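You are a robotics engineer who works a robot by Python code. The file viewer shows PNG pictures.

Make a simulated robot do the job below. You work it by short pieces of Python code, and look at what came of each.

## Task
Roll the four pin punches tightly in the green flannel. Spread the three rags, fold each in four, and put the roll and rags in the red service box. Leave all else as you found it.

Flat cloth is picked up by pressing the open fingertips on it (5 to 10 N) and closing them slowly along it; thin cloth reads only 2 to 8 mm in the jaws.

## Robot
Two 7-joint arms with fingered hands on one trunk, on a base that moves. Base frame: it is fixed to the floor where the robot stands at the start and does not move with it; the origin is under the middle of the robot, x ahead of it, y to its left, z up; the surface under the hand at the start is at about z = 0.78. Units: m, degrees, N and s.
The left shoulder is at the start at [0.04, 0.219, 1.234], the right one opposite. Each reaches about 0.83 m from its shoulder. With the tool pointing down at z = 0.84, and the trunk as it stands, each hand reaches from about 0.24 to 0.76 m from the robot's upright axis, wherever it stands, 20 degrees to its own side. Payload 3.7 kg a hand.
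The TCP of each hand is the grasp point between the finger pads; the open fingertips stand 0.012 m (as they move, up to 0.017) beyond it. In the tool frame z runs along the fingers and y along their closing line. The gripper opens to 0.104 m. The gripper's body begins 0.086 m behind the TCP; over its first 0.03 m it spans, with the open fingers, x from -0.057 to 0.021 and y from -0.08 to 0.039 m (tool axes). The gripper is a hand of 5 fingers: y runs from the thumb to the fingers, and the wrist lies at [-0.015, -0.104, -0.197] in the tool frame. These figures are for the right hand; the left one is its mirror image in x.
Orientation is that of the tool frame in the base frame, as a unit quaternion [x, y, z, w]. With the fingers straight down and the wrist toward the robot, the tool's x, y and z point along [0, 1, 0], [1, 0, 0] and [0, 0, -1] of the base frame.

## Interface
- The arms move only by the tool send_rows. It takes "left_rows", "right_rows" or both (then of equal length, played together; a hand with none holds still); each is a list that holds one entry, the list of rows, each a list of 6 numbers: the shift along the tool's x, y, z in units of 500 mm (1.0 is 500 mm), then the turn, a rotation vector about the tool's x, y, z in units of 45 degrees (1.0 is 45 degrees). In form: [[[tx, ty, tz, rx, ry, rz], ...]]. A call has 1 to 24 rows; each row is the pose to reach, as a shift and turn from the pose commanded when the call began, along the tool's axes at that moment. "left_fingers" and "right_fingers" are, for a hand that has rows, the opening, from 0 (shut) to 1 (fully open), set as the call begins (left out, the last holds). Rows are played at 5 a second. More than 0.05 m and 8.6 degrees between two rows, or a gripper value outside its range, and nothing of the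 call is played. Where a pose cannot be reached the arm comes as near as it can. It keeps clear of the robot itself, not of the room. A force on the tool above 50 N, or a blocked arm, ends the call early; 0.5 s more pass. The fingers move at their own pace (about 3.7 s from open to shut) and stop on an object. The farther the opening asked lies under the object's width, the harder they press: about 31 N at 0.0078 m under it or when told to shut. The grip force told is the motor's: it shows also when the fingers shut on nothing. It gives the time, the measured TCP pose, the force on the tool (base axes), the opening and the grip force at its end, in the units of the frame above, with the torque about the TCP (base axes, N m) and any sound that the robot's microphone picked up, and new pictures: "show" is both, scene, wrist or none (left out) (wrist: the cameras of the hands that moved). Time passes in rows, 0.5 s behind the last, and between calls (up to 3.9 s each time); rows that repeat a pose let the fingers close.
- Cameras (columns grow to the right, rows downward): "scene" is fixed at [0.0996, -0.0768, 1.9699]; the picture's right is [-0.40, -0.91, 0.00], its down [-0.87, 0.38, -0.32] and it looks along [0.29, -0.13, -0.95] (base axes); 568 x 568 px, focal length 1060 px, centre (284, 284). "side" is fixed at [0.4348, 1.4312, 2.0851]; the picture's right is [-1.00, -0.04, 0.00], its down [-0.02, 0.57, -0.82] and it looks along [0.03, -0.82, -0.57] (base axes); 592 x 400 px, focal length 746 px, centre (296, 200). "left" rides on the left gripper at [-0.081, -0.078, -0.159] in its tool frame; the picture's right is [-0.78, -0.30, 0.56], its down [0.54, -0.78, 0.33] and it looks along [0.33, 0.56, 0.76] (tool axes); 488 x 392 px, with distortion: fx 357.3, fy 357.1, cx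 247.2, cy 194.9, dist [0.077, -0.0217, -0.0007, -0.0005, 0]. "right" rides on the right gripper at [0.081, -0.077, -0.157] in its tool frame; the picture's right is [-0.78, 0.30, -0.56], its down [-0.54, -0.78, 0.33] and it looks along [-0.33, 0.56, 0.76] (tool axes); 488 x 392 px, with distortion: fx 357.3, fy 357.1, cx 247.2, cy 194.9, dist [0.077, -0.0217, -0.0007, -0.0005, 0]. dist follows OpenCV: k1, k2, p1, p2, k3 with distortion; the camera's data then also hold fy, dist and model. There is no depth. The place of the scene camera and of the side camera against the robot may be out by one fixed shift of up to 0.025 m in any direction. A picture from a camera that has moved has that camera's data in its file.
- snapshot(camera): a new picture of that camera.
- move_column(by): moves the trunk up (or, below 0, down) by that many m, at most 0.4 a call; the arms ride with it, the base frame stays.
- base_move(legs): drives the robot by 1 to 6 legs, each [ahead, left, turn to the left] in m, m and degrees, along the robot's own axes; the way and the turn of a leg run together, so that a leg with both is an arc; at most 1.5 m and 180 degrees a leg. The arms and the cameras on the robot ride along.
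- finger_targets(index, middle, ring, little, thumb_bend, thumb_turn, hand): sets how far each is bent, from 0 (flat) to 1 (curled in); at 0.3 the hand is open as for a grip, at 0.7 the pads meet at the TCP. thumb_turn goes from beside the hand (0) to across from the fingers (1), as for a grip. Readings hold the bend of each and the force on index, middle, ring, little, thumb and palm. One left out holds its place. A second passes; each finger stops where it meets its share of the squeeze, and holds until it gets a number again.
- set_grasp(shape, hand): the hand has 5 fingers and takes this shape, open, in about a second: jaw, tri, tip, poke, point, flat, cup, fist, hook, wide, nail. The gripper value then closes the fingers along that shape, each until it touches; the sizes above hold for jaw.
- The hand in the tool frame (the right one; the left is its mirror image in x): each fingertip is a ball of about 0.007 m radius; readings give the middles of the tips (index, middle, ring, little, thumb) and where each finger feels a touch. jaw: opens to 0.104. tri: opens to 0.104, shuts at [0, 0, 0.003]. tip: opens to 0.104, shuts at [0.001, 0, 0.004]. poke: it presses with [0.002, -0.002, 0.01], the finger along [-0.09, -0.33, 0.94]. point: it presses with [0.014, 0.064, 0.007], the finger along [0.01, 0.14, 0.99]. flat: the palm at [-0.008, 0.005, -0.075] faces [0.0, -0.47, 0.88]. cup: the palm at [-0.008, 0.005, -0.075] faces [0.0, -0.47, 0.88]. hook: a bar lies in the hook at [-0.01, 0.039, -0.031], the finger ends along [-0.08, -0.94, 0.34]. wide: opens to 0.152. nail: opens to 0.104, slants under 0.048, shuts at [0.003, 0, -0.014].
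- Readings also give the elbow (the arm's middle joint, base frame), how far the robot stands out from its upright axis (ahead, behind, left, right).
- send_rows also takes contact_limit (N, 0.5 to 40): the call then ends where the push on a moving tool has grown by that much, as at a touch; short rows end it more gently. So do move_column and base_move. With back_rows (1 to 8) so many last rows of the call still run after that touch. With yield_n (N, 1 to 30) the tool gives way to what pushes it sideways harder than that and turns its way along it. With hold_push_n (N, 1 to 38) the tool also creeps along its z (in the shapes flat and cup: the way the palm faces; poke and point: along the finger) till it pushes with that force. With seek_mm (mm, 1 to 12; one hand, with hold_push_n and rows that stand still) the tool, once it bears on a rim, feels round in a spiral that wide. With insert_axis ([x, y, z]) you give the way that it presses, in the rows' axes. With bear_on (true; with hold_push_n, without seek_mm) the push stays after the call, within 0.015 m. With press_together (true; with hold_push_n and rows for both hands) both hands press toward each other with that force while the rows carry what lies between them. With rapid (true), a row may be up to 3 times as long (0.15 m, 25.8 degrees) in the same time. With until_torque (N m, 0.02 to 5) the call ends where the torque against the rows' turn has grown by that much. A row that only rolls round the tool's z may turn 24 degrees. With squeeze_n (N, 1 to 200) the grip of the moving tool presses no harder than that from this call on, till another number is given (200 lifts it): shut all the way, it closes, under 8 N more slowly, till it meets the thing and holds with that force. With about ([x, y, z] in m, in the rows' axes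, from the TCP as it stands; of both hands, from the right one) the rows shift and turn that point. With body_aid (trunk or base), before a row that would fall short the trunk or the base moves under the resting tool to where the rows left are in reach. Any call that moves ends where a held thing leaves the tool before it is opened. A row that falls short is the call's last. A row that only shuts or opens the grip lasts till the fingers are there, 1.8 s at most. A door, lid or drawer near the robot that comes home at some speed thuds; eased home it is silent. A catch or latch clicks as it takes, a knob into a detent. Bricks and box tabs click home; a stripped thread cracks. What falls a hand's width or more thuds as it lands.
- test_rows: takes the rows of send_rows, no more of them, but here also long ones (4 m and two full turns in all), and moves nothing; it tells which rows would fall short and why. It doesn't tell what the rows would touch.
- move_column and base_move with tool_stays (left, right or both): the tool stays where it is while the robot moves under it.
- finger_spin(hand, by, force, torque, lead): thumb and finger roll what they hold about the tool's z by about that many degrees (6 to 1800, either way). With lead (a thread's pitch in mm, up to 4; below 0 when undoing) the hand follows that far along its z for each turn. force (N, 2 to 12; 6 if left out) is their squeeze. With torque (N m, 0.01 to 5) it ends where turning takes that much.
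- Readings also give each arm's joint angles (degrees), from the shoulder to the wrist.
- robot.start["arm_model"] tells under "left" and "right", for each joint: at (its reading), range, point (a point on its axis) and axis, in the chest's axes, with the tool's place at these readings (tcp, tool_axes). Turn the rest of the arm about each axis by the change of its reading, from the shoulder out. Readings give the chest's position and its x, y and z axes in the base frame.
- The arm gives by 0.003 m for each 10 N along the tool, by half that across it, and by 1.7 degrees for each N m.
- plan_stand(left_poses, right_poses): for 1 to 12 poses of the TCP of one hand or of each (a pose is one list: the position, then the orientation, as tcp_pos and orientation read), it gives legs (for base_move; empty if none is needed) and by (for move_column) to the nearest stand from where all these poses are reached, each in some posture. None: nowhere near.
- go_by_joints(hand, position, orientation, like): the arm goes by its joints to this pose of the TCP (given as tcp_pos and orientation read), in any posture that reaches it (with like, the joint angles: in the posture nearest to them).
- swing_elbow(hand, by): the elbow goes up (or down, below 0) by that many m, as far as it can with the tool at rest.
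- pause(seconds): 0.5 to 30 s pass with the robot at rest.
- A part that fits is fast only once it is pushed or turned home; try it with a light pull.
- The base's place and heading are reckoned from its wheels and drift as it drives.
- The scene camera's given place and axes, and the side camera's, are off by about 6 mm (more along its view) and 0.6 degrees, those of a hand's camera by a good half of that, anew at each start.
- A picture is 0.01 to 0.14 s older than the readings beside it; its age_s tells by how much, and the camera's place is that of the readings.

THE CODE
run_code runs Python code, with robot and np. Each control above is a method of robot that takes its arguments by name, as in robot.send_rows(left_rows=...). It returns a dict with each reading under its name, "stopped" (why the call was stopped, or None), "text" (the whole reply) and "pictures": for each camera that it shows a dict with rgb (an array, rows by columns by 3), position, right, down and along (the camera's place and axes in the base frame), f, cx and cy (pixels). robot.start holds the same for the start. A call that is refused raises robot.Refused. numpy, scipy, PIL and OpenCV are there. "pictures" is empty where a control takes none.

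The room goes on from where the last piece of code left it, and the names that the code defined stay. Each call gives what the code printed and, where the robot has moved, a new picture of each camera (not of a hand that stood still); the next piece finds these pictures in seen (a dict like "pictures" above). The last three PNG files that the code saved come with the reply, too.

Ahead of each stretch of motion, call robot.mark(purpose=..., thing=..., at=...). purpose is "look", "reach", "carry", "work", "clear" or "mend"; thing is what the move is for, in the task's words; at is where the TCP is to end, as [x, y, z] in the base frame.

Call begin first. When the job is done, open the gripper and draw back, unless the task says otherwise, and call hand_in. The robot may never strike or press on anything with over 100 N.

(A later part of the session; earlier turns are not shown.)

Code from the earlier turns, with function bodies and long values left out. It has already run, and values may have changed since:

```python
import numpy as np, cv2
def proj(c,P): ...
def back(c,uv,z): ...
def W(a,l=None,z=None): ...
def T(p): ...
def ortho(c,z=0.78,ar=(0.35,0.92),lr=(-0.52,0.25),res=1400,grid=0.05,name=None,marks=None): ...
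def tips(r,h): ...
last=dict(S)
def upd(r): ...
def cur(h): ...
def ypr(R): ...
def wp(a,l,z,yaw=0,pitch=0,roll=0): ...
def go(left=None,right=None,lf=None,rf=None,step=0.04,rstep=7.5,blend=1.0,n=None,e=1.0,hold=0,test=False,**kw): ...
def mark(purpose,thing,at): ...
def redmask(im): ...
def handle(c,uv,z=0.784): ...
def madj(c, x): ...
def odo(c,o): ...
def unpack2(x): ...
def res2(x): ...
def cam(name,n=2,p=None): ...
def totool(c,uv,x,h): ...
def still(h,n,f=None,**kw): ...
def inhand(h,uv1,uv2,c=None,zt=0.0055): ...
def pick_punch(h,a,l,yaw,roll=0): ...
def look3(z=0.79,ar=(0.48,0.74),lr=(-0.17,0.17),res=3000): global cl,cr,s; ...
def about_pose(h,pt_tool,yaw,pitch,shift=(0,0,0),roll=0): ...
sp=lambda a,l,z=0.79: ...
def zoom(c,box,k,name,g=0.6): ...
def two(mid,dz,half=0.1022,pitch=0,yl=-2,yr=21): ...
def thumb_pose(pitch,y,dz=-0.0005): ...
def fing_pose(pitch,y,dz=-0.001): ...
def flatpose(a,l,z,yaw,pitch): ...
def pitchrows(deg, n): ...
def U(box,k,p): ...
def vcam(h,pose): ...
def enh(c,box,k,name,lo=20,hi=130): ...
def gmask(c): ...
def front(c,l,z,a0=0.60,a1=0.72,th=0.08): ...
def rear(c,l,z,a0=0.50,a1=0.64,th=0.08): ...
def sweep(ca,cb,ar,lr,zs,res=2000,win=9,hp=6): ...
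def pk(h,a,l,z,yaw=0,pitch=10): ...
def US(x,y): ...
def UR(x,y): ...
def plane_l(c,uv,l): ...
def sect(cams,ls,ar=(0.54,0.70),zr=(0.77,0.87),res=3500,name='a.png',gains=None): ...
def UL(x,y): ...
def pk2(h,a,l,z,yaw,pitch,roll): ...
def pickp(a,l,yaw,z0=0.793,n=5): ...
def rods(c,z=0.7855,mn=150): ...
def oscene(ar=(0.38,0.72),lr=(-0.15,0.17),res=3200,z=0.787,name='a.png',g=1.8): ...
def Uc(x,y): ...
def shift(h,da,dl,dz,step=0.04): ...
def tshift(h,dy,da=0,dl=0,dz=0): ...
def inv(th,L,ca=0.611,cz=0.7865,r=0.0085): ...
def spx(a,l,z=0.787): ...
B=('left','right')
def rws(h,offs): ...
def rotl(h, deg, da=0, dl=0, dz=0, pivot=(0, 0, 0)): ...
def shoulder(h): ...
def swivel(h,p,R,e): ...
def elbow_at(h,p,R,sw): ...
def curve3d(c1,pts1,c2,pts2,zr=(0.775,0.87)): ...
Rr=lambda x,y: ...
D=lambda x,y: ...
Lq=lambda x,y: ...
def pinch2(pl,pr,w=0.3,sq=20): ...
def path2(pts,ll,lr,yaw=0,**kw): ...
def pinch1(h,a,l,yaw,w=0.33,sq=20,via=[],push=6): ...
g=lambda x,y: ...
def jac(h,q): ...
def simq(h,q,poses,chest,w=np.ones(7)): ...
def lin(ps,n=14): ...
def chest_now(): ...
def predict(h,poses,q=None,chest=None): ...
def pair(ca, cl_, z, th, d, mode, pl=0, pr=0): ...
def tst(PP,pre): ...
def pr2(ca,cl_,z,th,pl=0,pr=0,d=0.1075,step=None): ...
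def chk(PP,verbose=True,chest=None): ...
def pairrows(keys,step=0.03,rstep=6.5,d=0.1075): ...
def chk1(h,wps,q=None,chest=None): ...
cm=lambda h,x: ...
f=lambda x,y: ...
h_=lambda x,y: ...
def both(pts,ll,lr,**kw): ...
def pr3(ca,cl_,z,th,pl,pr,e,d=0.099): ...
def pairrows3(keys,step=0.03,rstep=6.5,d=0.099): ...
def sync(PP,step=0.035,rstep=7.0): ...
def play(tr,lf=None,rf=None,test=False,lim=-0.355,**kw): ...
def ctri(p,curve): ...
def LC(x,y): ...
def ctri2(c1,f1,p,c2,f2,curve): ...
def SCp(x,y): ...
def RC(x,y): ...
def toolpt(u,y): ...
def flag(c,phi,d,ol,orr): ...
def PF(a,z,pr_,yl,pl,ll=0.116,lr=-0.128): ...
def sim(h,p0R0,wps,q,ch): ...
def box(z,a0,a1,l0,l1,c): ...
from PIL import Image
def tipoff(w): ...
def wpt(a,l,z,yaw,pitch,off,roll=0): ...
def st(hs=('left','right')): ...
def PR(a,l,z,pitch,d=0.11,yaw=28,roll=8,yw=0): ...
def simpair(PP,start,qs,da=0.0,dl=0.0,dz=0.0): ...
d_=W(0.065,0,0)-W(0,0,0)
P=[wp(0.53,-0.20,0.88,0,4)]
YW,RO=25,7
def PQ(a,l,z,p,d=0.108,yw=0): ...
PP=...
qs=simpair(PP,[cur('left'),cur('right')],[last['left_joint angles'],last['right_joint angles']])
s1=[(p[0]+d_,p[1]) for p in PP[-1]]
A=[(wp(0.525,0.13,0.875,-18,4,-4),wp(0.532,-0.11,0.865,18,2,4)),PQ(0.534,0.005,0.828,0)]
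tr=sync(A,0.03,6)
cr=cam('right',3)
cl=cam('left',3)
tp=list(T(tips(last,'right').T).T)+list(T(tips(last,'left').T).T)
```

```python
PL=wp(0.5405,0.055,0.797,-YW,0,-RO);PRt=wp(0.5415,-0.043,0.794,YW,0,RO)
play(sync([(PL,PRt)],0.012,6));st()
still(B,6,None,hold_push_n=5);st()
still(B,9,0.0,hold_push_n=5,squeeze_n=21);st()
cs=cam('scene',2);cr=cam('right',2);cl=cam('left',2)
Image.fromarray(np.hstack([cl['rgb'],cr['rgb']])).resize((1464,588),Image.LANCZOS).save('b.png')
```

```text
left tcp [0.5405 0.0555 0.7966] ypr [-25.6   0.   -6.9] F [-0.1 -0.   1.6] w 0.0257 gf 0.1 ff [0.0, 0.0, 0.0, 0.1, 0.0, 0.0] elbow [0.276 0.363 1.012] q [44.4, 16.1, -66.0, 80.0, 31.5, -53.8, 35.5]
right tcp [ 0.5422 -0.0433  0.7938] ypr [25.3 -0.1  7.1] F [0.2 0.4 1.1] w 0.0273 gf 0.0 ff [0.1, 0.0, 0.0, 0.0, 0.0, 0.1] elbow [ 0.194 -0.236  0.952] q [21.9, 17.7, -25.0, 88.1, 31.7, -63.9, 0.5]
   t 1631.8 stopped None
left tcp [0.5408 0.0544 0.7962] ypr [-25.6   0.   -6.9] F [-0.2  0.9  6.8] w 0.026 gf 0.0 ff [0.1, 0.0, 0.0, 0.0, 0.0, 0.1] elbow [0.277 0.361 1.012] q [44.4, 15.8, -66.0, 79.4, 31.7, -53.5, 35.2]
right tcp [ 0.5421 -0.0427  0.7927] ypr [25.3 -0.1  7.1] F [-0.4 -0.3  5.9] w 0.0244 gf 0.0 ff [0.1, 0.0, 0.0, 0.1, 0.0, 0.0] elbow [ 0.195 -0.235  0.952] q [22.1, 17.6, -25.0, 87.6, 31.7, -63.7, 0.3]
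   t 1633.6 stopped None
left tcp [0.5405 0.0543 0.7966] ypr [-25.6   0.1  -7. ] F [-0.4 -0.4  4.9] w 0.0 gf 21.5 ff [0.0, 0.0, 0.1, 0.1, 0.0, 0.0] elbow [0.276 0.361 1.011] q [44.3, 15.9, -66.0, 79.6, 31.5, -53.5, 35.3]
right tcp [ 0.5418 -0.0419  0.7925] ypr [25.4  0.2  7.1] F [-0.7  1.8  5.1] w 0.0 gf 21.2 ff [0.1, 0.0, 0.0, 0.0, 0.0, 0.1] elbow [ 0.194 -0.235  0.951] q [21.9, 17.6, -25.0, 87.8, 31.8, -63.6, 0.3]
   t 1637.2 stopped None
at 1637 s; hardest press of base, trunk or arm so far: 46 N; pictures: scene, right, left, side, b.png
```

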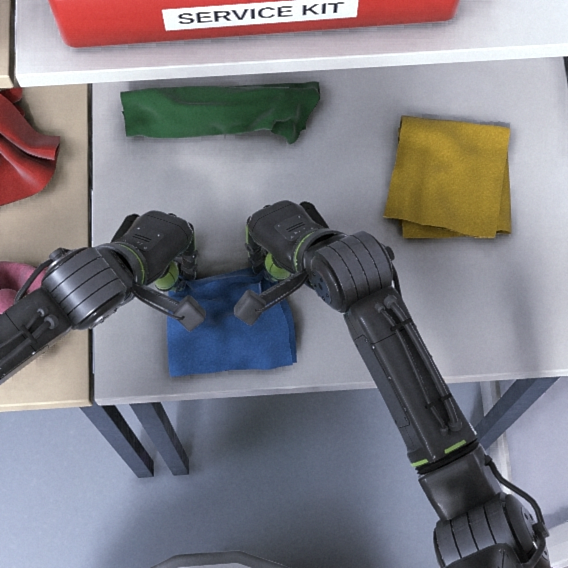

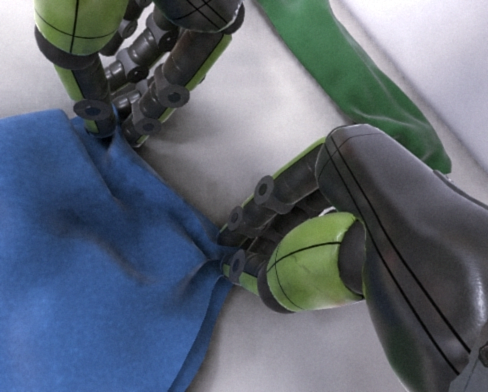

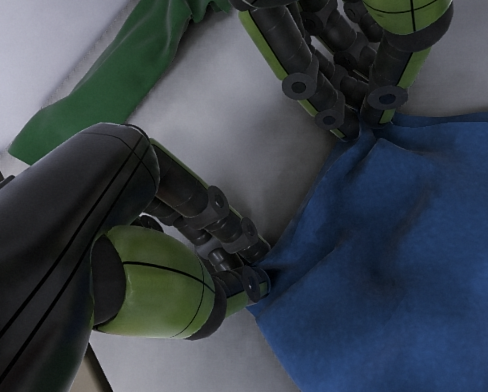

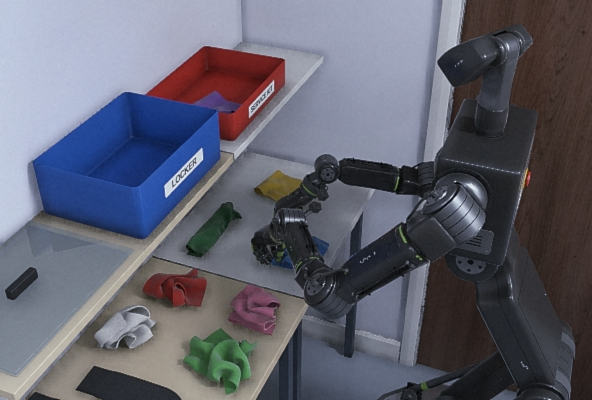

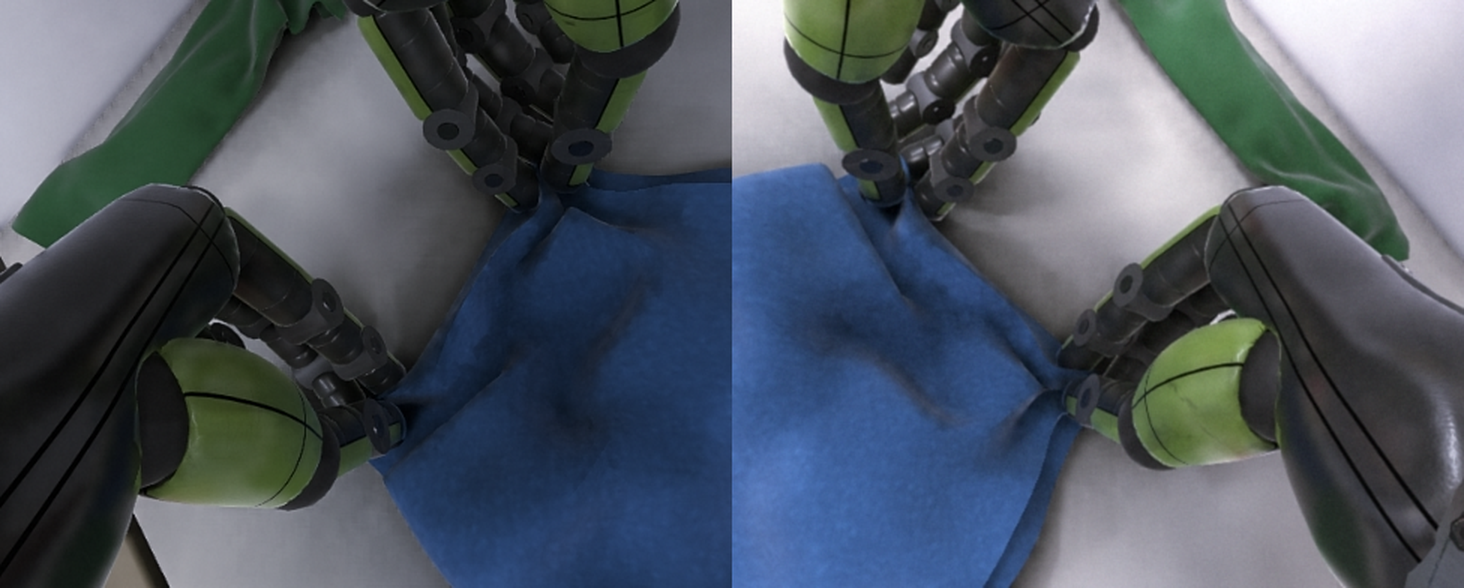

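```python
D=0.097
mark('carry','folded blue rag to the red service box',[0.765,-0.135,1.2])
play(sync([PQ(0.538,0.006,0.83,1,D),PQ(0.515,0.002,0.89,6,D),PQ(0.51,-0.01,0.96,12,D)],0.02,5));st()
cs=cam('scene',2);cr=cam('right',2);cl=cam('left',2);cd=cam('side',3)
Image.fromarray(np.hstack([cl['rgb'],cr['rgb']])).resize((1464,588),Image.LANCZOS).save('b.png')
```

```text
left tcp [0.5103 0.0387 0.9608] ypr [-25.   10.9  -2. ] F [-0.  -0.5  0.6] w 0.0 gf 21.2 ff [0.0, 0.1, 0.0, 0.0, 0.0, 0.0] elbow [0.295 0.379 1.04 ] q [50.5, 18.9, -62.2, 108.9, 23.2, -76.3, 46.4]
right tcp [ 0.5108 -0.0588  0.9577] ypr [25.2 10.6  1.8] F [-0.1  1.1  0.6] w 0.0 gf 21.4 ff [0.0, 0.0, 0.0, 0.0, 0.0, 0.1] elbow [ 0.193 -0.273  0.966] q [22.6, 24.5, -19.5, 119.4, 30.7, -80.8, 10.5]
   t 1639.8 stopped None
at 1641 s; hardest press of base, trunk or arm so far: 46 N; pictures: scene, right, left, side, b.png
```

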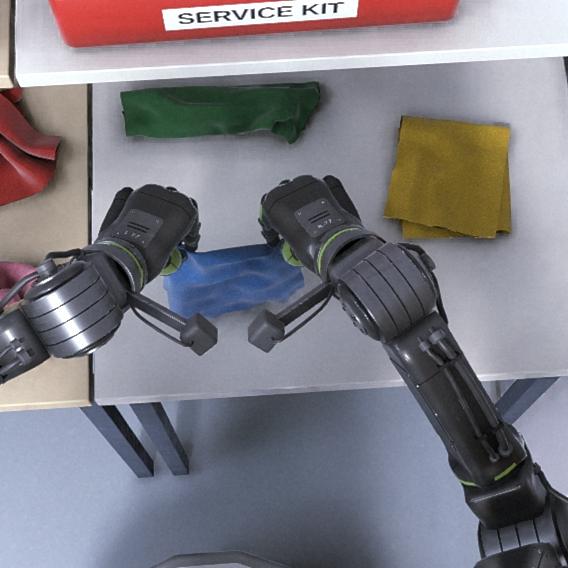

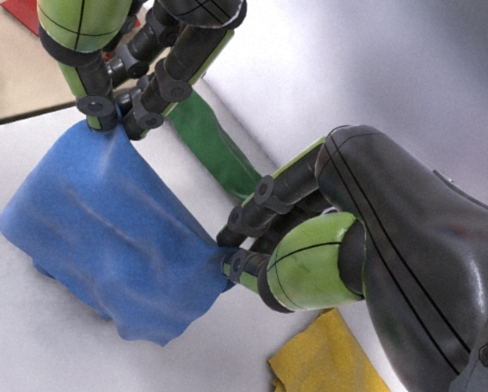

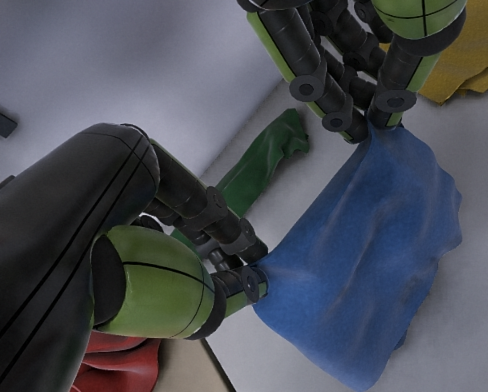

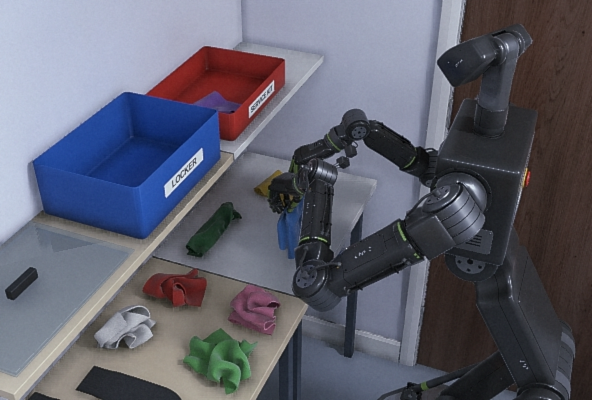

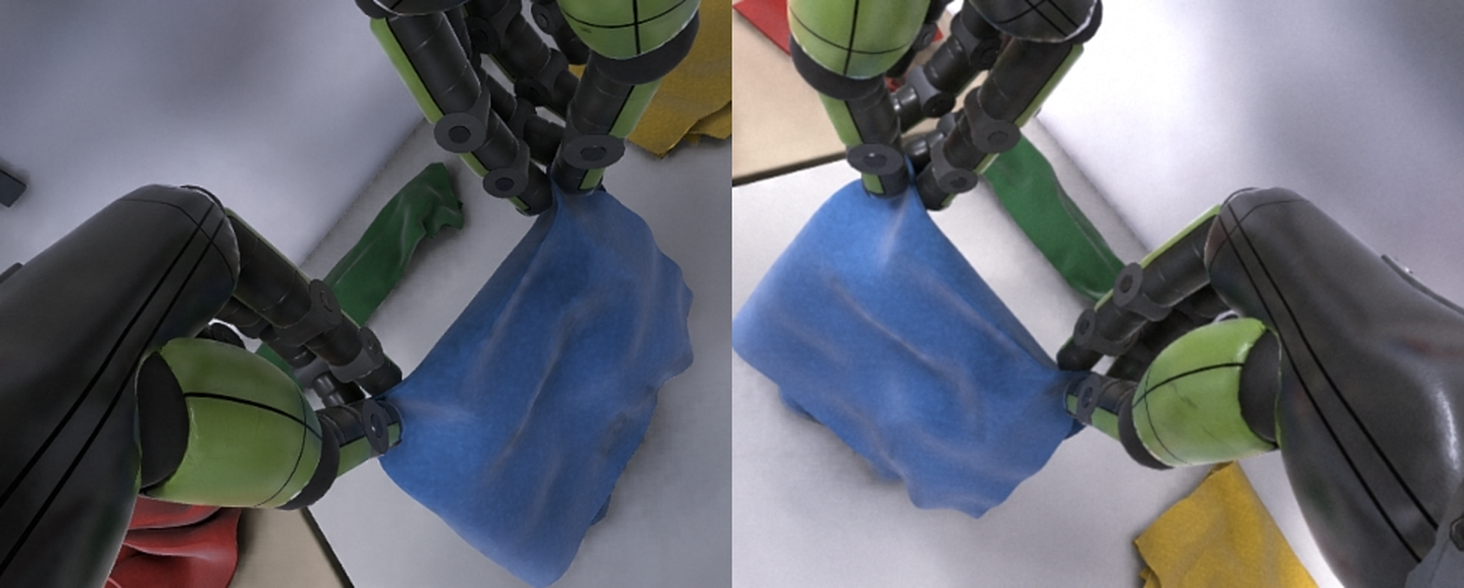

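```python
D=0.0945
A=[PQ(0.512,-0.014,0.975,13,D),PQ(0.522,-0.045,1.12,26,D),PQ(0.538,-0.085,1.283,35,D)]
tr=sync(A,0.03,6);play(tr,test='q');play(tr);st()
cs=cam('scene',2);cr=cam('right',2);cl=cam('left',2);cd=cam('side',3)
Image.fromarray(np.hstack([cl['rgb'],cr['rgb']])).resize((1464,588),Image.LANCZOS).save('b.png')
enh(cd,(150,10,400,190),5,'a.png',10,170)
```

```text
left n 13 elbow l min 0.271 max 0.374 zmin 1.044 zmax 1.217 amax 0.372 wrist l min 0.042 q end [ 86.  -2. -52.  98.  26. -93.  41.] margin [ 84.  21.  85.  32. 138.  22. 125.]
right n 13 elbow l min -0.301 max -0.274 zmin 0.969 zmax 1.121 amax 0.320 wrist l min -0.212 q end [ 63.  30.  -7. 118.  49. -99.   8.] margin [ 90.  48. 128.  17. 115.  16. 161.]
left tcp [ 0.5379 -0.0388  1.2852] ypr [-29.9  31.    9.5] F [0.2 0.5 0.3] w 0.0 gf 21.3 ff [0.0, 0.0, 0.0, 0.0, 0.0, 0.0] elbow [0.372 0.271 1.218] q [86.2, -1.3, -51.5, 98.5, 26.6, -93.4, 40.7]
right tcp [ 0.5379 -0.1325  1.2833] ypr [29.9 31.4 -9.6] F [0.  0.4 0.5] w 0.0 gf 21.1 ff [0.1, 0.1, 0.0, 0.1, 0.0, 0.0] elbow [ 0.321 -0.3    1.122] q [63.7, 29.8, -7.3, 118.2, 48.5, -99.5, 7.9]
   t 1644.5 stopped None
at 1645 s; hardest press of base, trunk or arm so far: 46 N; pictures: scene, right, left, side, b.png, a.png
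```

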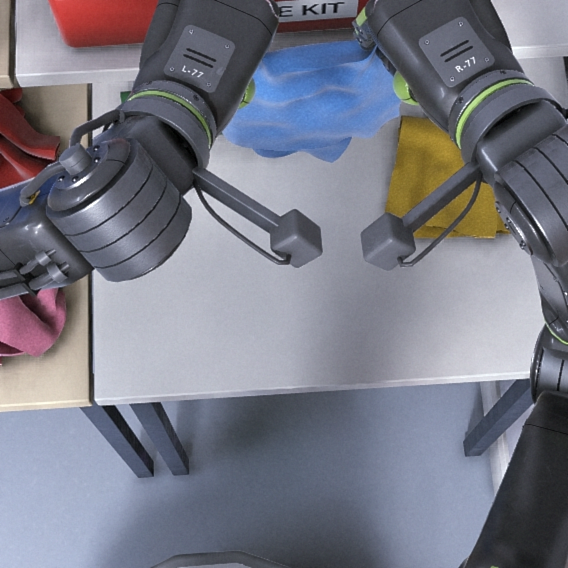

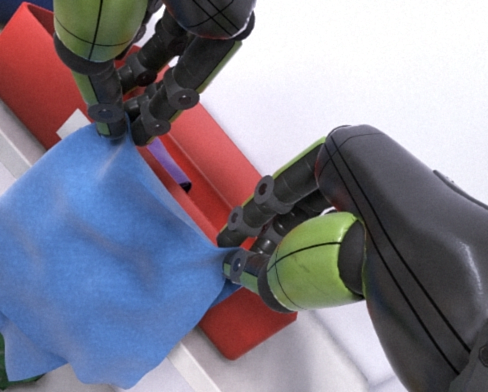

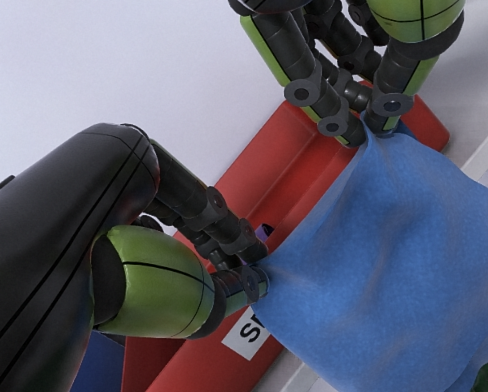

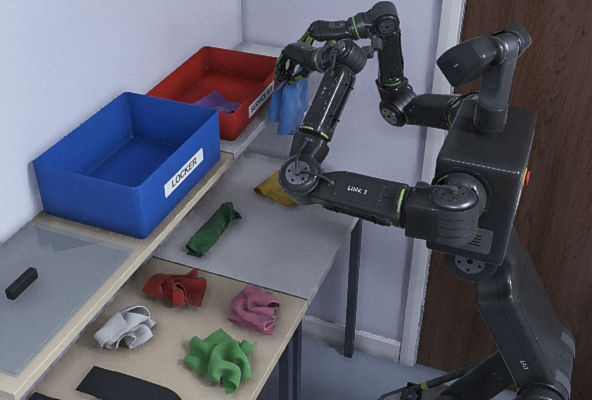

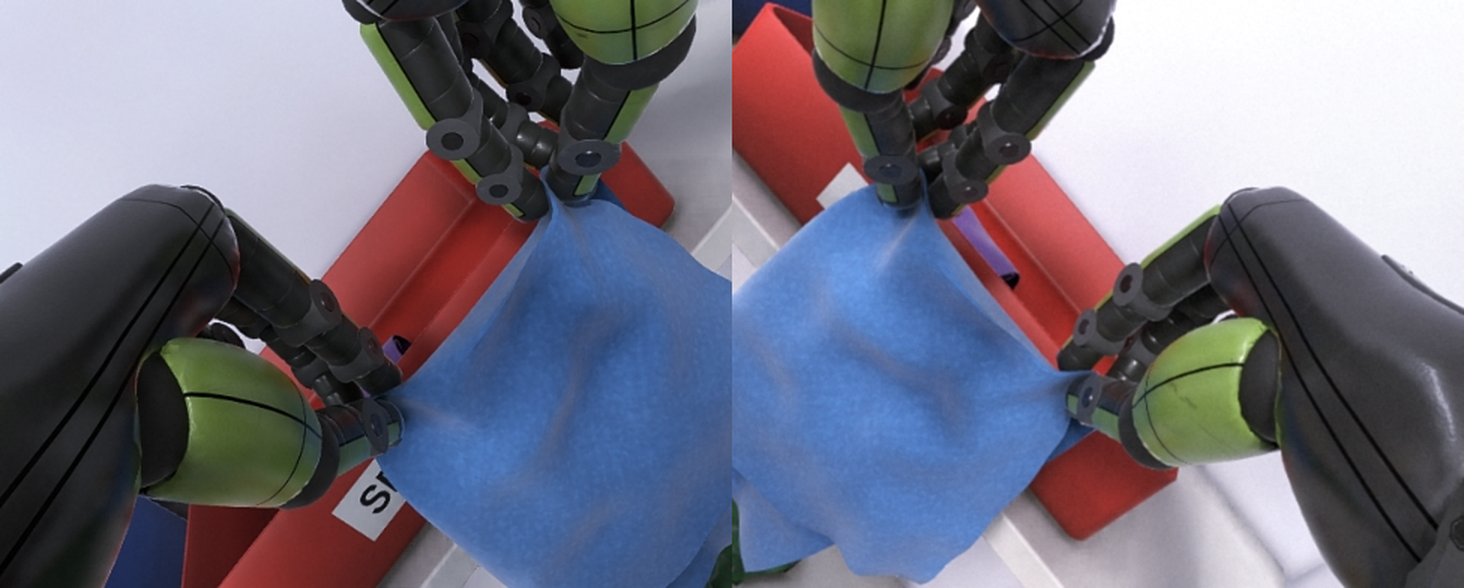

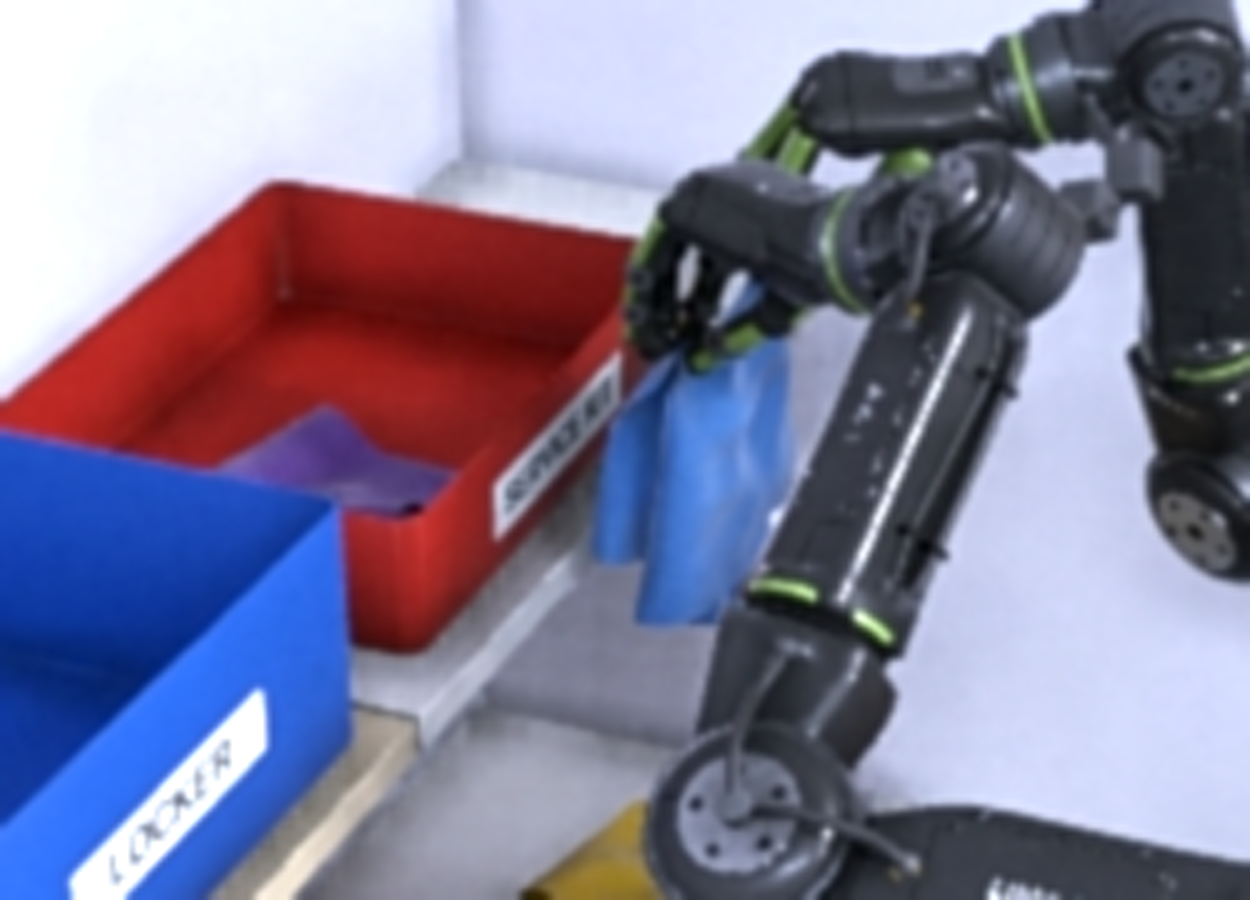

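```python
def boxpts(a0,a1,l0,l1,z): return np.array([W(a,l,z) for a,l in [(a0,l0),(a1,l0),(a1,l1),(a0,l1)]])
def drawbox(c,k,name,a0=0.622,a1=0.857,l0=0.115,l1=-0.22,crop=None):
    im=cv2.resize(c['rgb'],None,fx=k,fy=k,interpolation=cv2.INTER_CUBIC)
    for z,col in ((1.245,(255,255,0)),(1.168,(0,255,255))):
        Pb=boxpts(a0,a1,l0,l1,z)
        for i in range(4):
            pts=np.linspace(Pb[i],Pb[(i+1)%4],30);u=((proj(c,pts)+0.5)*k).astype(np.int32)
            cv2.polylines(im,[u],False,col,1)
    if crop: im=im[crop[1]*k:crop[3]*k,crop[0]*k:crop[2]*k]
    Image.fromarray(im).save(name)
drawbox(cr,2,'a.png');drawbox(cl,2,'b.png');drawbox(cd,6,'c.png',crop=(140,30,310,150))
```

```text
at 1645 s; hardest press of base, trunk or arm so far: 46 N; pictures: a.png, b.png, c.png
```

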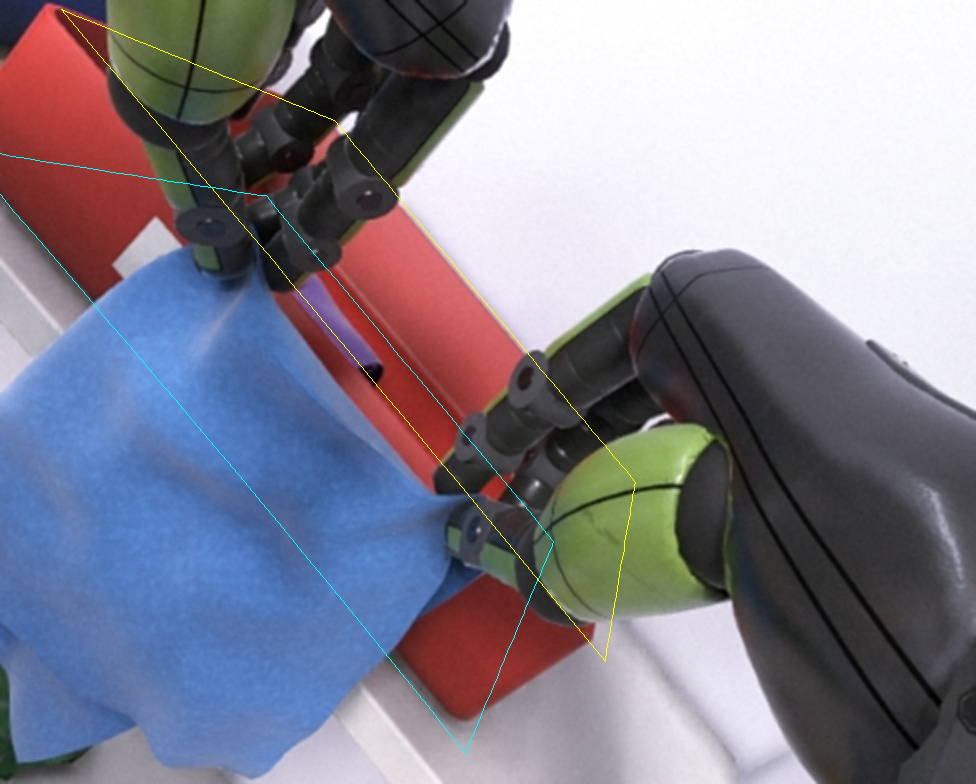

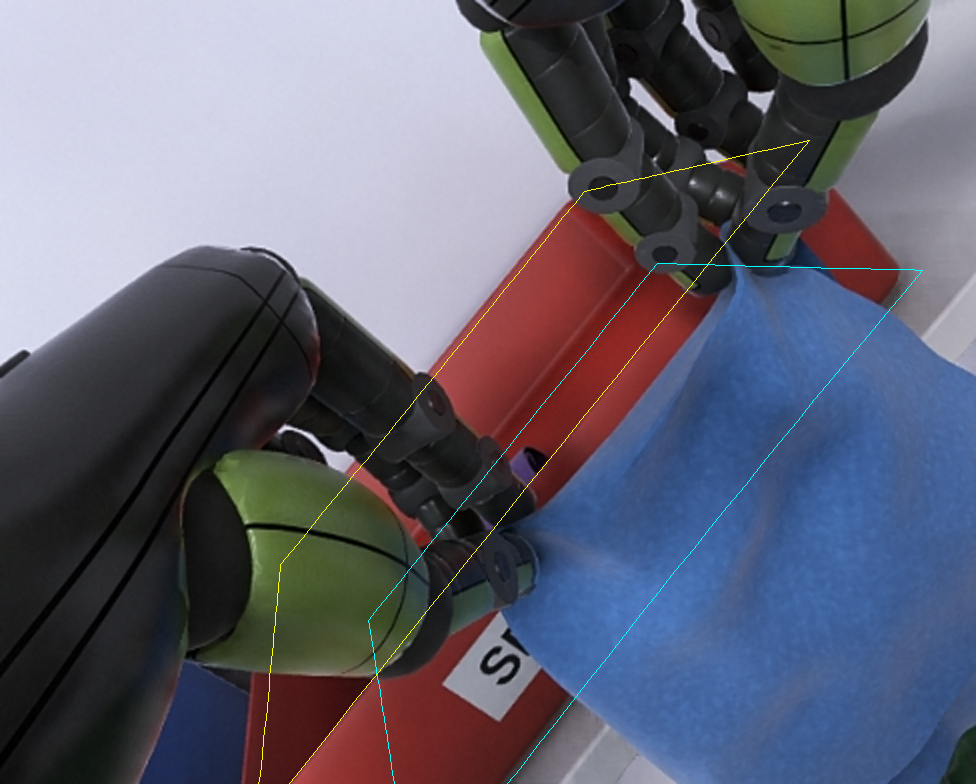

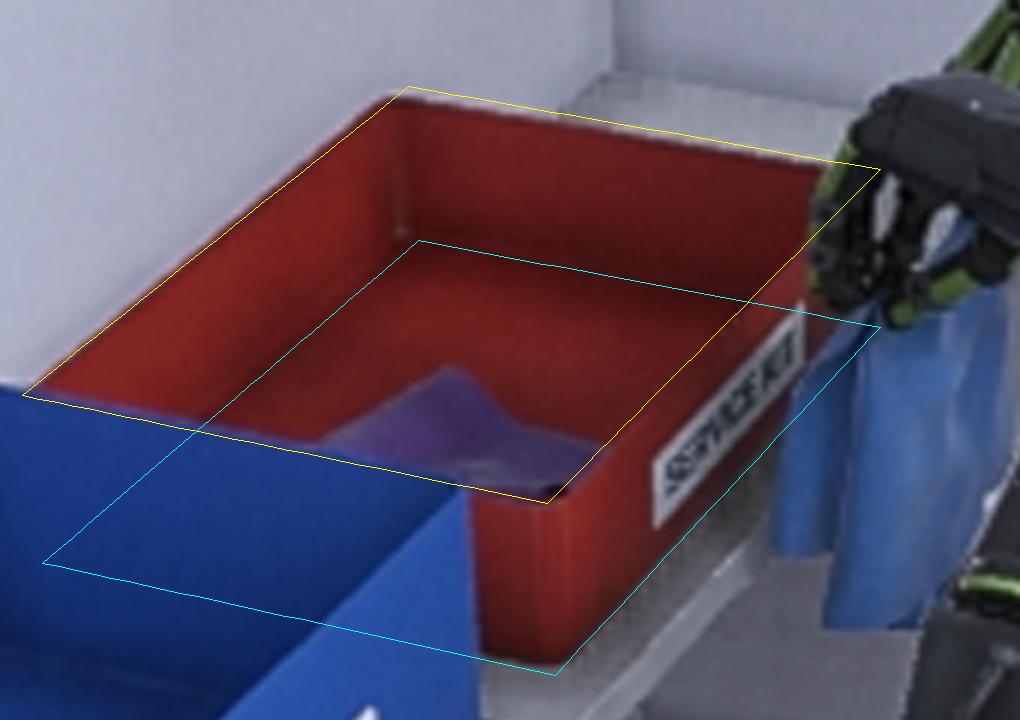

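```python
def handpts(h,w=0.0):
    e=0.052*w
    Pn=[(-0.05,0.018+e,-0.012),(-0.056,0.035+e*0.8,-0.035),(-0.058,0.045+e*0.3,-0.06),(-0.058,0.04,-0.09),(-0.058,0.0,-0.086),(-0.058,-0.03,-0.10),(-0.05,-0.08,-0.116),(-0.045,-0.05,-0.09),
        (0.014,0.016+e,0.01),(0.02,0.035+e*0.8,-0.025),(0.024,0.045+e*0.3,-0.06),(-0.035,0.016+e,0.007),(-0.011,0.04+e*0.8,-0.022),
        (0,-0.016-e,0.01),(-0.01,-0.04-e*0.6,-0.02),(-0.015,-0.056-e*0.2,-0.05),(-0.02,-0.062,-0.086),(0.024,-0.055,-0.07)]
    Pn=np.array(Pn)
    if h=='left': Pn=Pn*[-1,1,1]
    return Pn
def ext(h,w_,op=0.0,zmax=1.252):
    Pn=T((w_[0]+handpts(h,op)@w_[1].T).T).T;m=Pn[:,2]<zmax
    return 'a %.3f..%.3f l %.3f..%.3f zmin %.3f | all amax %.3f'%(Pn[m,0].min(),Pn[m,0].max(),Pn[m,1].min(),Pn[m,1].max(),Pn[:,2].min(),Pn[:,0].max()) if m.any() else 'above, zmin %.3f'%Pn[:,2].min()
for c in (-0.09,-0.10):
  for pp in [(0.62,1.285,30),(0.68,1.27,24),(0.735,1.23,20),(0.768,1.198,16)]:
    w_=PQ(pp[0],c,pp[1],pp[2],D)
    print(c,pp,'R',ext('right',w_[1],0.25),'|| L',ext('left',w_[0],0.25))
```

```text
-0.09 (0.62, 1.285, 30) R above, zmin 1.263 || L above, zmin 1.266
-0.09 (0.68, 1.27, 24) R a 0.660..0.660 l -0.148..-0.148 zmin 1.250 | all amax 0.729 || L above, zmin 1.253
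-0.09 (0.735, 1.23, 20) R a 0.693..0.777 l -0.169..-0.111 zmin 1.212 | all amax 0.788 || L a 0.693..0.777 l -0.069..-0.011 zmin 1.215 | all amax 0.788
-0.09 (0.768, 1.198, 16) R a 0.712..0.824 l -0.181..-0.103 zmin 1.181 | all amax 0.824 || L a 0.712..0.824 l -0.077..0.001 zmin 1.184 | all amax 0.824
-0.1 (0.62, 1.285, 30) R above, zmin 1.263 || L above, zmin 1.266
-0.1 (0.68, 1.27, 24) R a 0.660..0.660 l -0.158..-0.158 zmin 1.250 | all amax 0.729 || L above, zmin 1.253
-0.1 (0.735, 1.23, 20) R a 0.693..0.777 l -0.179..-0.121 zmin 1.212 | all amax 0.788 || L a 0.693..0.777 l -0.079..-0.021 zmin 1.215 | all amax 0.788
-0.1 (0.768, 1.198, 16) R a 0.712..0.824 l -0.191..-0.113 zmin 1.181 | all amax 0.824 || L a 0.712..0.824 l -0.087..-0.009 zmin 1.184 | all amax 0.824
at 1645 s; hardest press of base, trunk or arm so far: 46 N; pictures: none, as the robot has not moved
```

```python
upd(robot.base_move(legs=[[0.07,0,0]]));st()
C=-0.105
A=[PQ(0.645,-0.10,1.283,28,D),PQ(0.69,C,1.271,23,D),PQ(0.728,C,1.243,20,D)]
tr=sync(A,0.018,5);play(tr,test='q');play(tr);st()
cs=cam('scene',1);cr=cam('right',1);cl=cam('left',1);cd=cam('side',3)
Image.fromarray(np.hstack([cl['rgb'],cr['rgb']])).resize((1464,588),Image.LANCZOS).save('b.png')
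enh(cd,(140,10,340,170),6,'a.png',10,170)
```

```text
left tcp [ 0.6099 -0.0368  1.2841] ypr [-29.7  30.9   9.5] F [0.1 0.5 0.2] w 0.0 gf 21.1 ff [0.0, 0.0, 0.1, 0.0, 0.1, 0.0] elbow [0.443 0.273 1.218] q [86.2, -1.3, -51.5, 98.7, 26.7, -93.5, 40.7]
right tcp [ 0.6104 -0.131   1.2822] ypr [29.8 31.2 -9.3] F [-0.   0.6  0.9] w 0.0 gf 20.9 ff [0.0, 0.0, 0.1, 0.1, 0.0, 0.0] elbow [ 0.392 -0.299  1.122] q [63.8, 29.7, -7.3, 118.2, 48.6, -99.7, 8.1]
   t 1646.5 stopped None
left n 9 elbow l min 0.220 max 0.267 zmin 1.220 zmax 1.245 amax 0.445 wrist l min 0.022 q end [ 91. -11. -48.  55.  36. -75.  25.] margin [ 79.  12.  96.  49. 128.  23. 132.]
right n 9 elbow l min -0.299 max -0.273 zmin 1.125 zmax 1.161 amax 0.420 wrist l min -0.232 q end [ 73.  25. -15.  81.  47. -92.  -6.] margin [ 97.  48. 132.  29. 114.  15. 165.]
left tcp [ 0.7268 -0.0574  1.2466] ypr [-26.2  18.3   1.8] F [-0.   0.4  0.7] w 0.0 gf 21.1 ff [0.0, 0.0, 0.0, 0.1, 0.0, 0.0] elbow [0.431 0.257 1.307] q [103.8, -3.4, -75.1, 56.4, 60.8, -64.0, 37.0]
right tcp [ 0.7267 -0.1517  1.2438] ypr [26.5 18.6 -1.9] F [-0.   0.4  0.9] w 0.0 gf 21.4 ff [0.0, 0.0, 0.0, 0.0, 0.0, 0.1] elbow [ 0.418 -0.273  1.161] q [73.0, 25.0, -14.7, 81.9, 47.3, -92.2, -5.1]
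   t 1649.2 stopped None
at 1650 s; hardest press of base, trunk or arm so far: 46 N; pictures: scene, right, left, side, b.png, a.png
```

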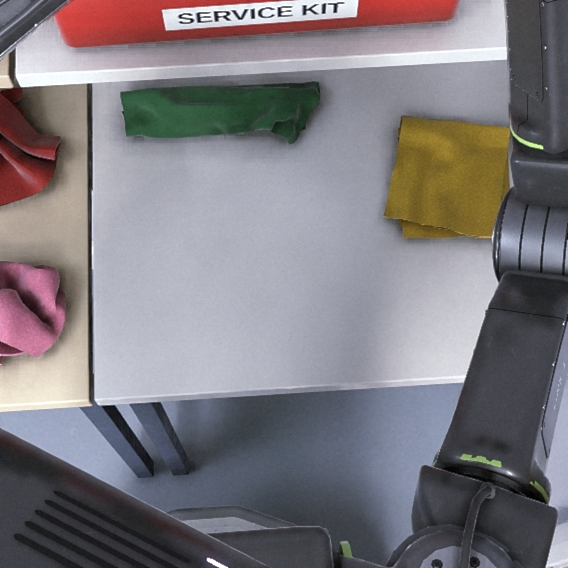

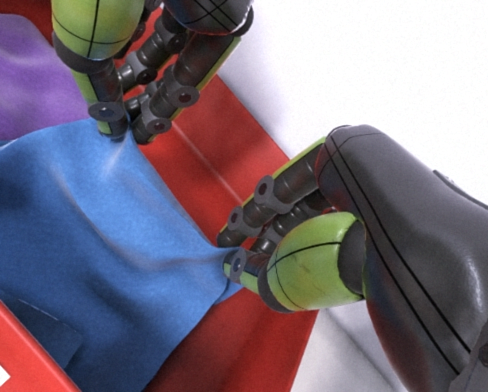

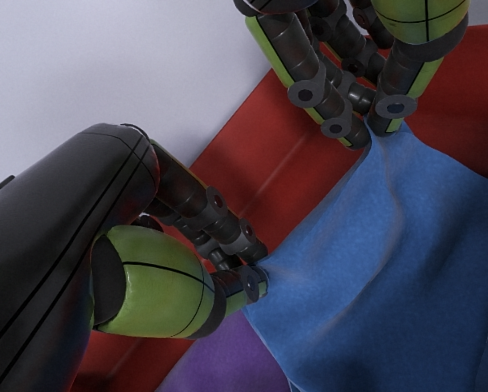

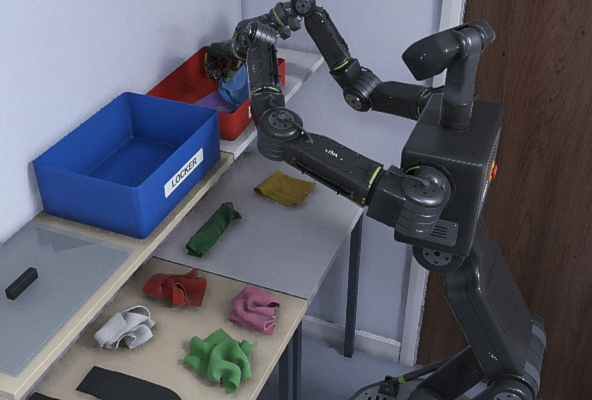

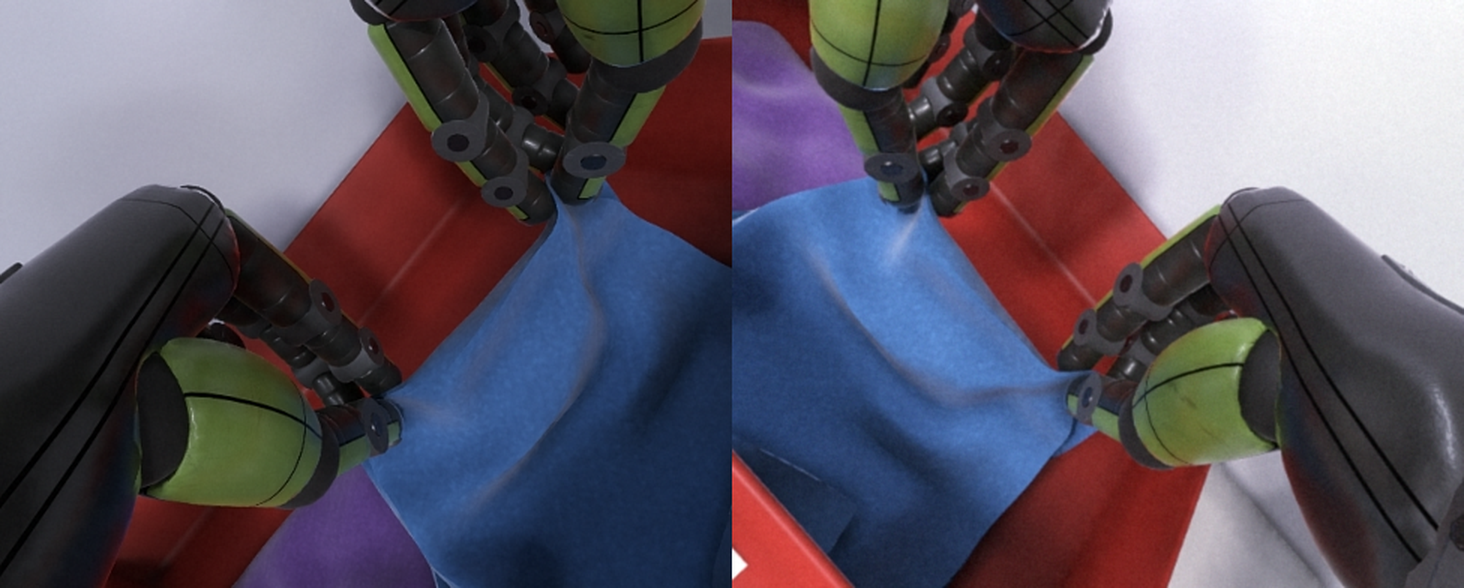

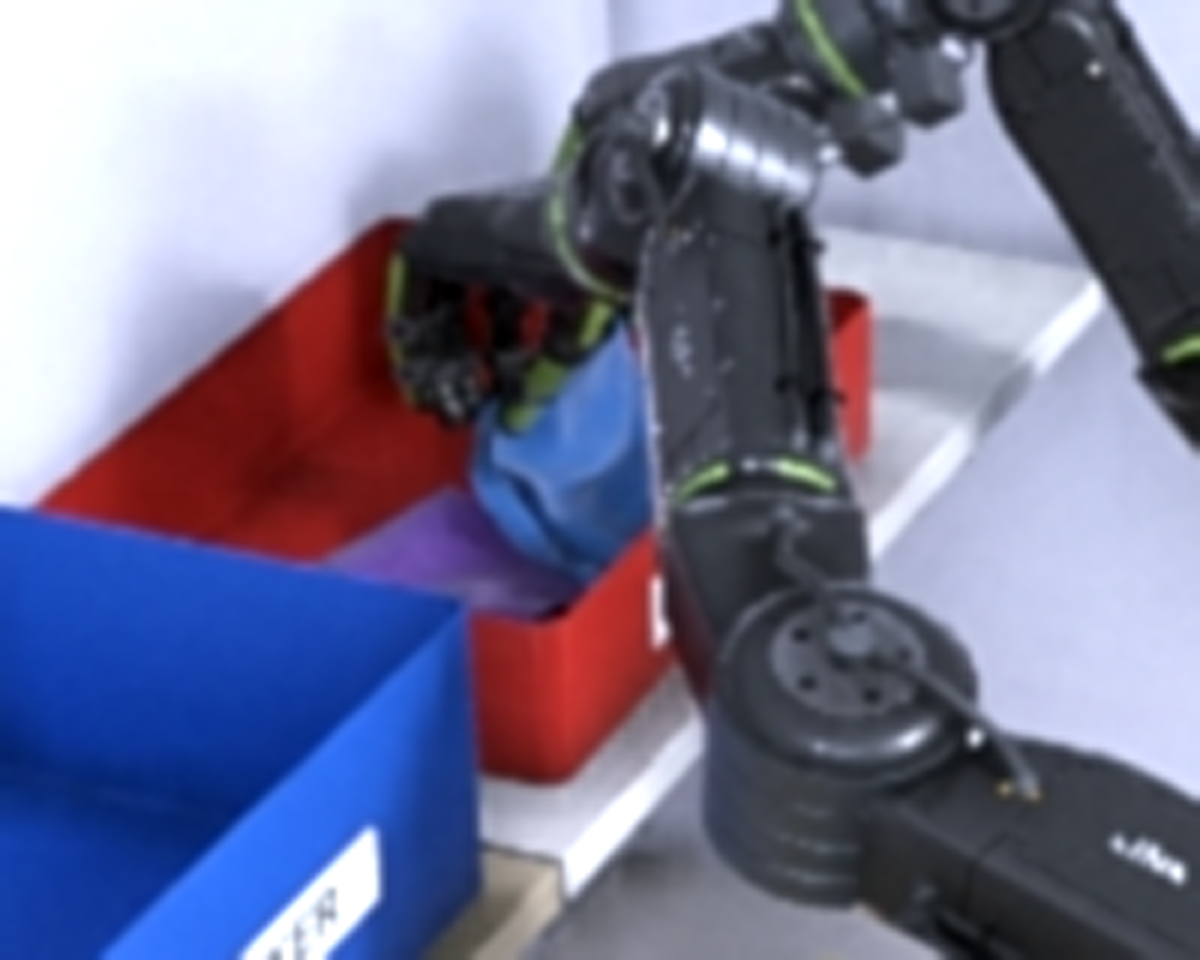

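```python
cr=cam('right',5);cl=cam('left',5)
enh(cr,(0,200,250,392),4,'a.png',10,170);enh(cl,(240,200,488,392),4,'b.png',5,110)
for uv in [(15,300),(50,318),(82,338),(68,366),(125,392)]: print(uv,T(back(cr,uv,1.18)).round(3))
```

```text
(15, 300) [ 0.656 -0.099  1.18 ]
(50, 318) [ 0.662 -0.115  1.18 ]
(82, 338) [ 0.668 -0.132  1.18 ]
(68, 366) [ 0.655 -0.138  1.18 ]
(125, 392) [ 0.667 -0.166  1.18 ]
at 1650 s; hardest press of base, trunk or arm so far: 46 N; pictures: a.png, b.png
```

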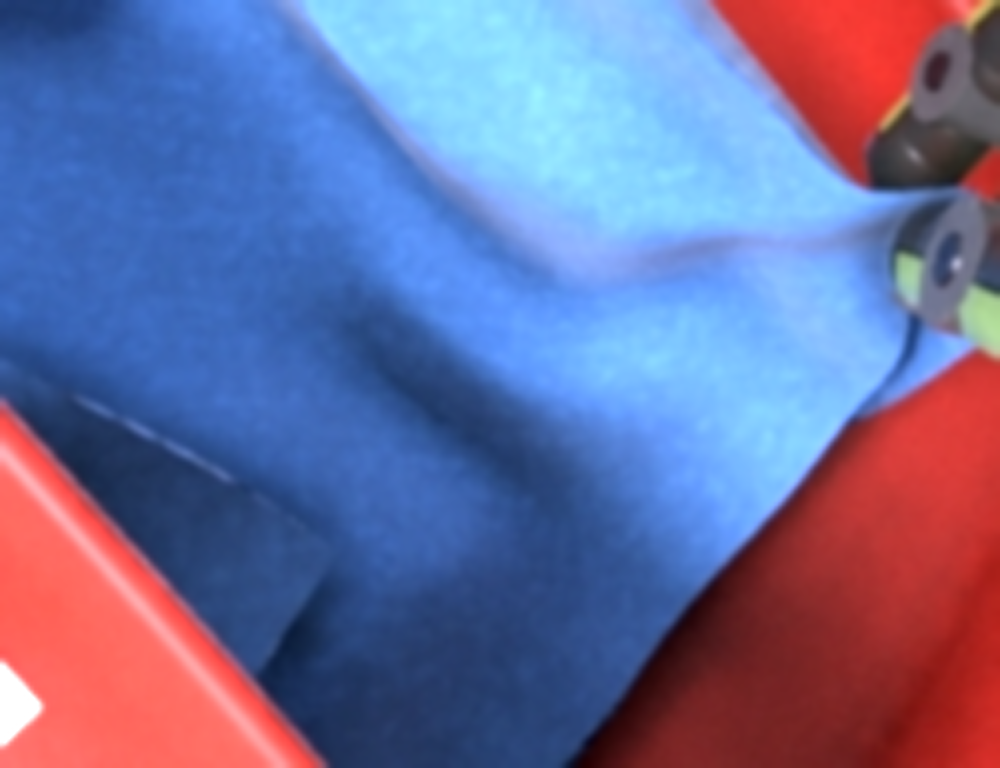

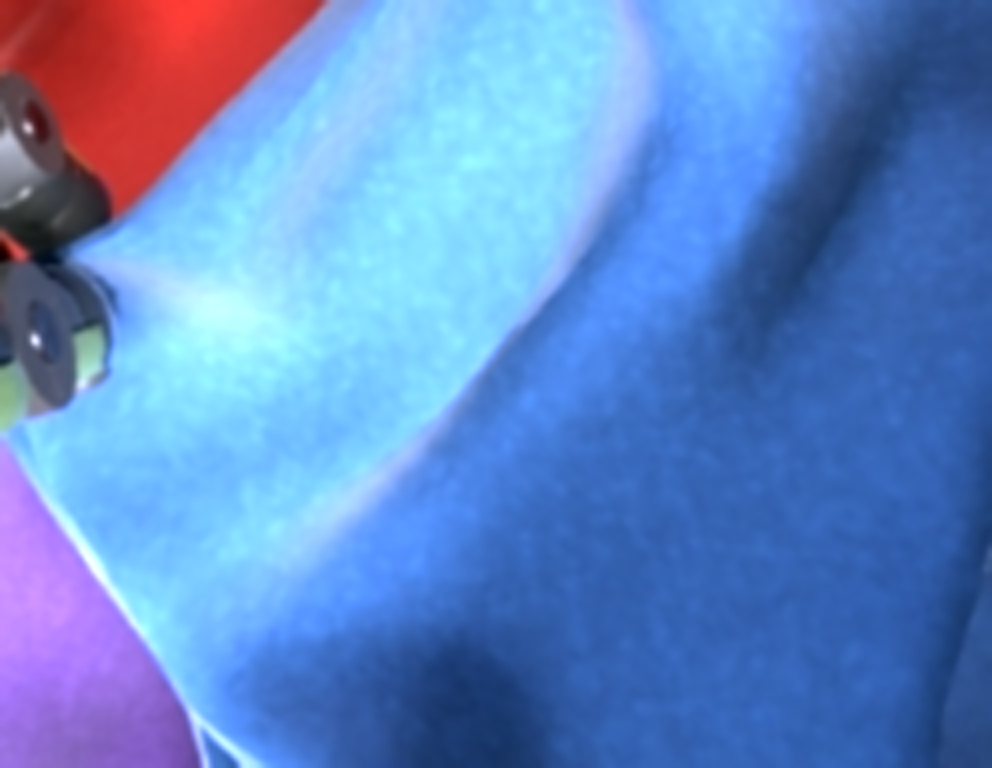

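```python
A=[PQ(0.72,C,1.285,20,D),PQ(0.69,C,1.322,22,D)]
tr=sync(A,0.02,5);play(tr,test='q');play(tr);st()
cs=cam('scene',1);cr=cam('right',1);cl=cam('left',1);cd=cam('side',3)
Image.fromarray(np.hstack([cl['rgb'],cr['rgb']])).resize((1464,588),Image.LANCZOS).save('b.png')
enh(cd,(140,0,340,160),6,'a.png',10,170)
```

```text
left n 6 elbow l min 0.245 max 0.254 zmin 1.310 zmax 1.348 amax 0.432 wrist l min 0.022 q end [112.  -4. -72.  57.  64. -70.  37.] margin [ 58.  17.  72.  50. 100.  45. 135.]
right n 6 elbow l min -0.273 max -0.270 zmin 1.167 zmax 1.207 amax 0.426 wrist l min -0.232 q end [  82.   25.  -14.   82.   49. -100.   -2.] margin [ 88.  47. 132.  62. 115.  15. 167.]
left tcp [ 0.6904 -0.0579  1.3255] ypr [-26.8  19.5   2.5] F [-0.1  0.2  0.3] w 0.0 gf 21.3 ff [0.0, 0.0, 0.1, 0.1, 0.1, 0.0] elbow [0.403 0.262 1.379] q [118.4, -2.2, -84.1, 57.3, 76.2, -63.9, 39.1]
right tcp [ 0.6901 -0.1528  1.3221] ypr [26.4 19.3 -2.5] F [0.2 0.4 0.6] w 0.0 gf 21.1 ff [0.0, 0.0, 0.1, 0.1, 0.1, 0.0] elbow [ 0.425 -0.272  1.211] q [83.1, 24.9, -14.7, 82.1, 48.8, -101.1, -1.6]
   t 1651.3 stopped None
at 1653 s; hardest press of base, trunk or arm so far: 46 N; pictures: scene, right, left, side, b.png, a.png
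```

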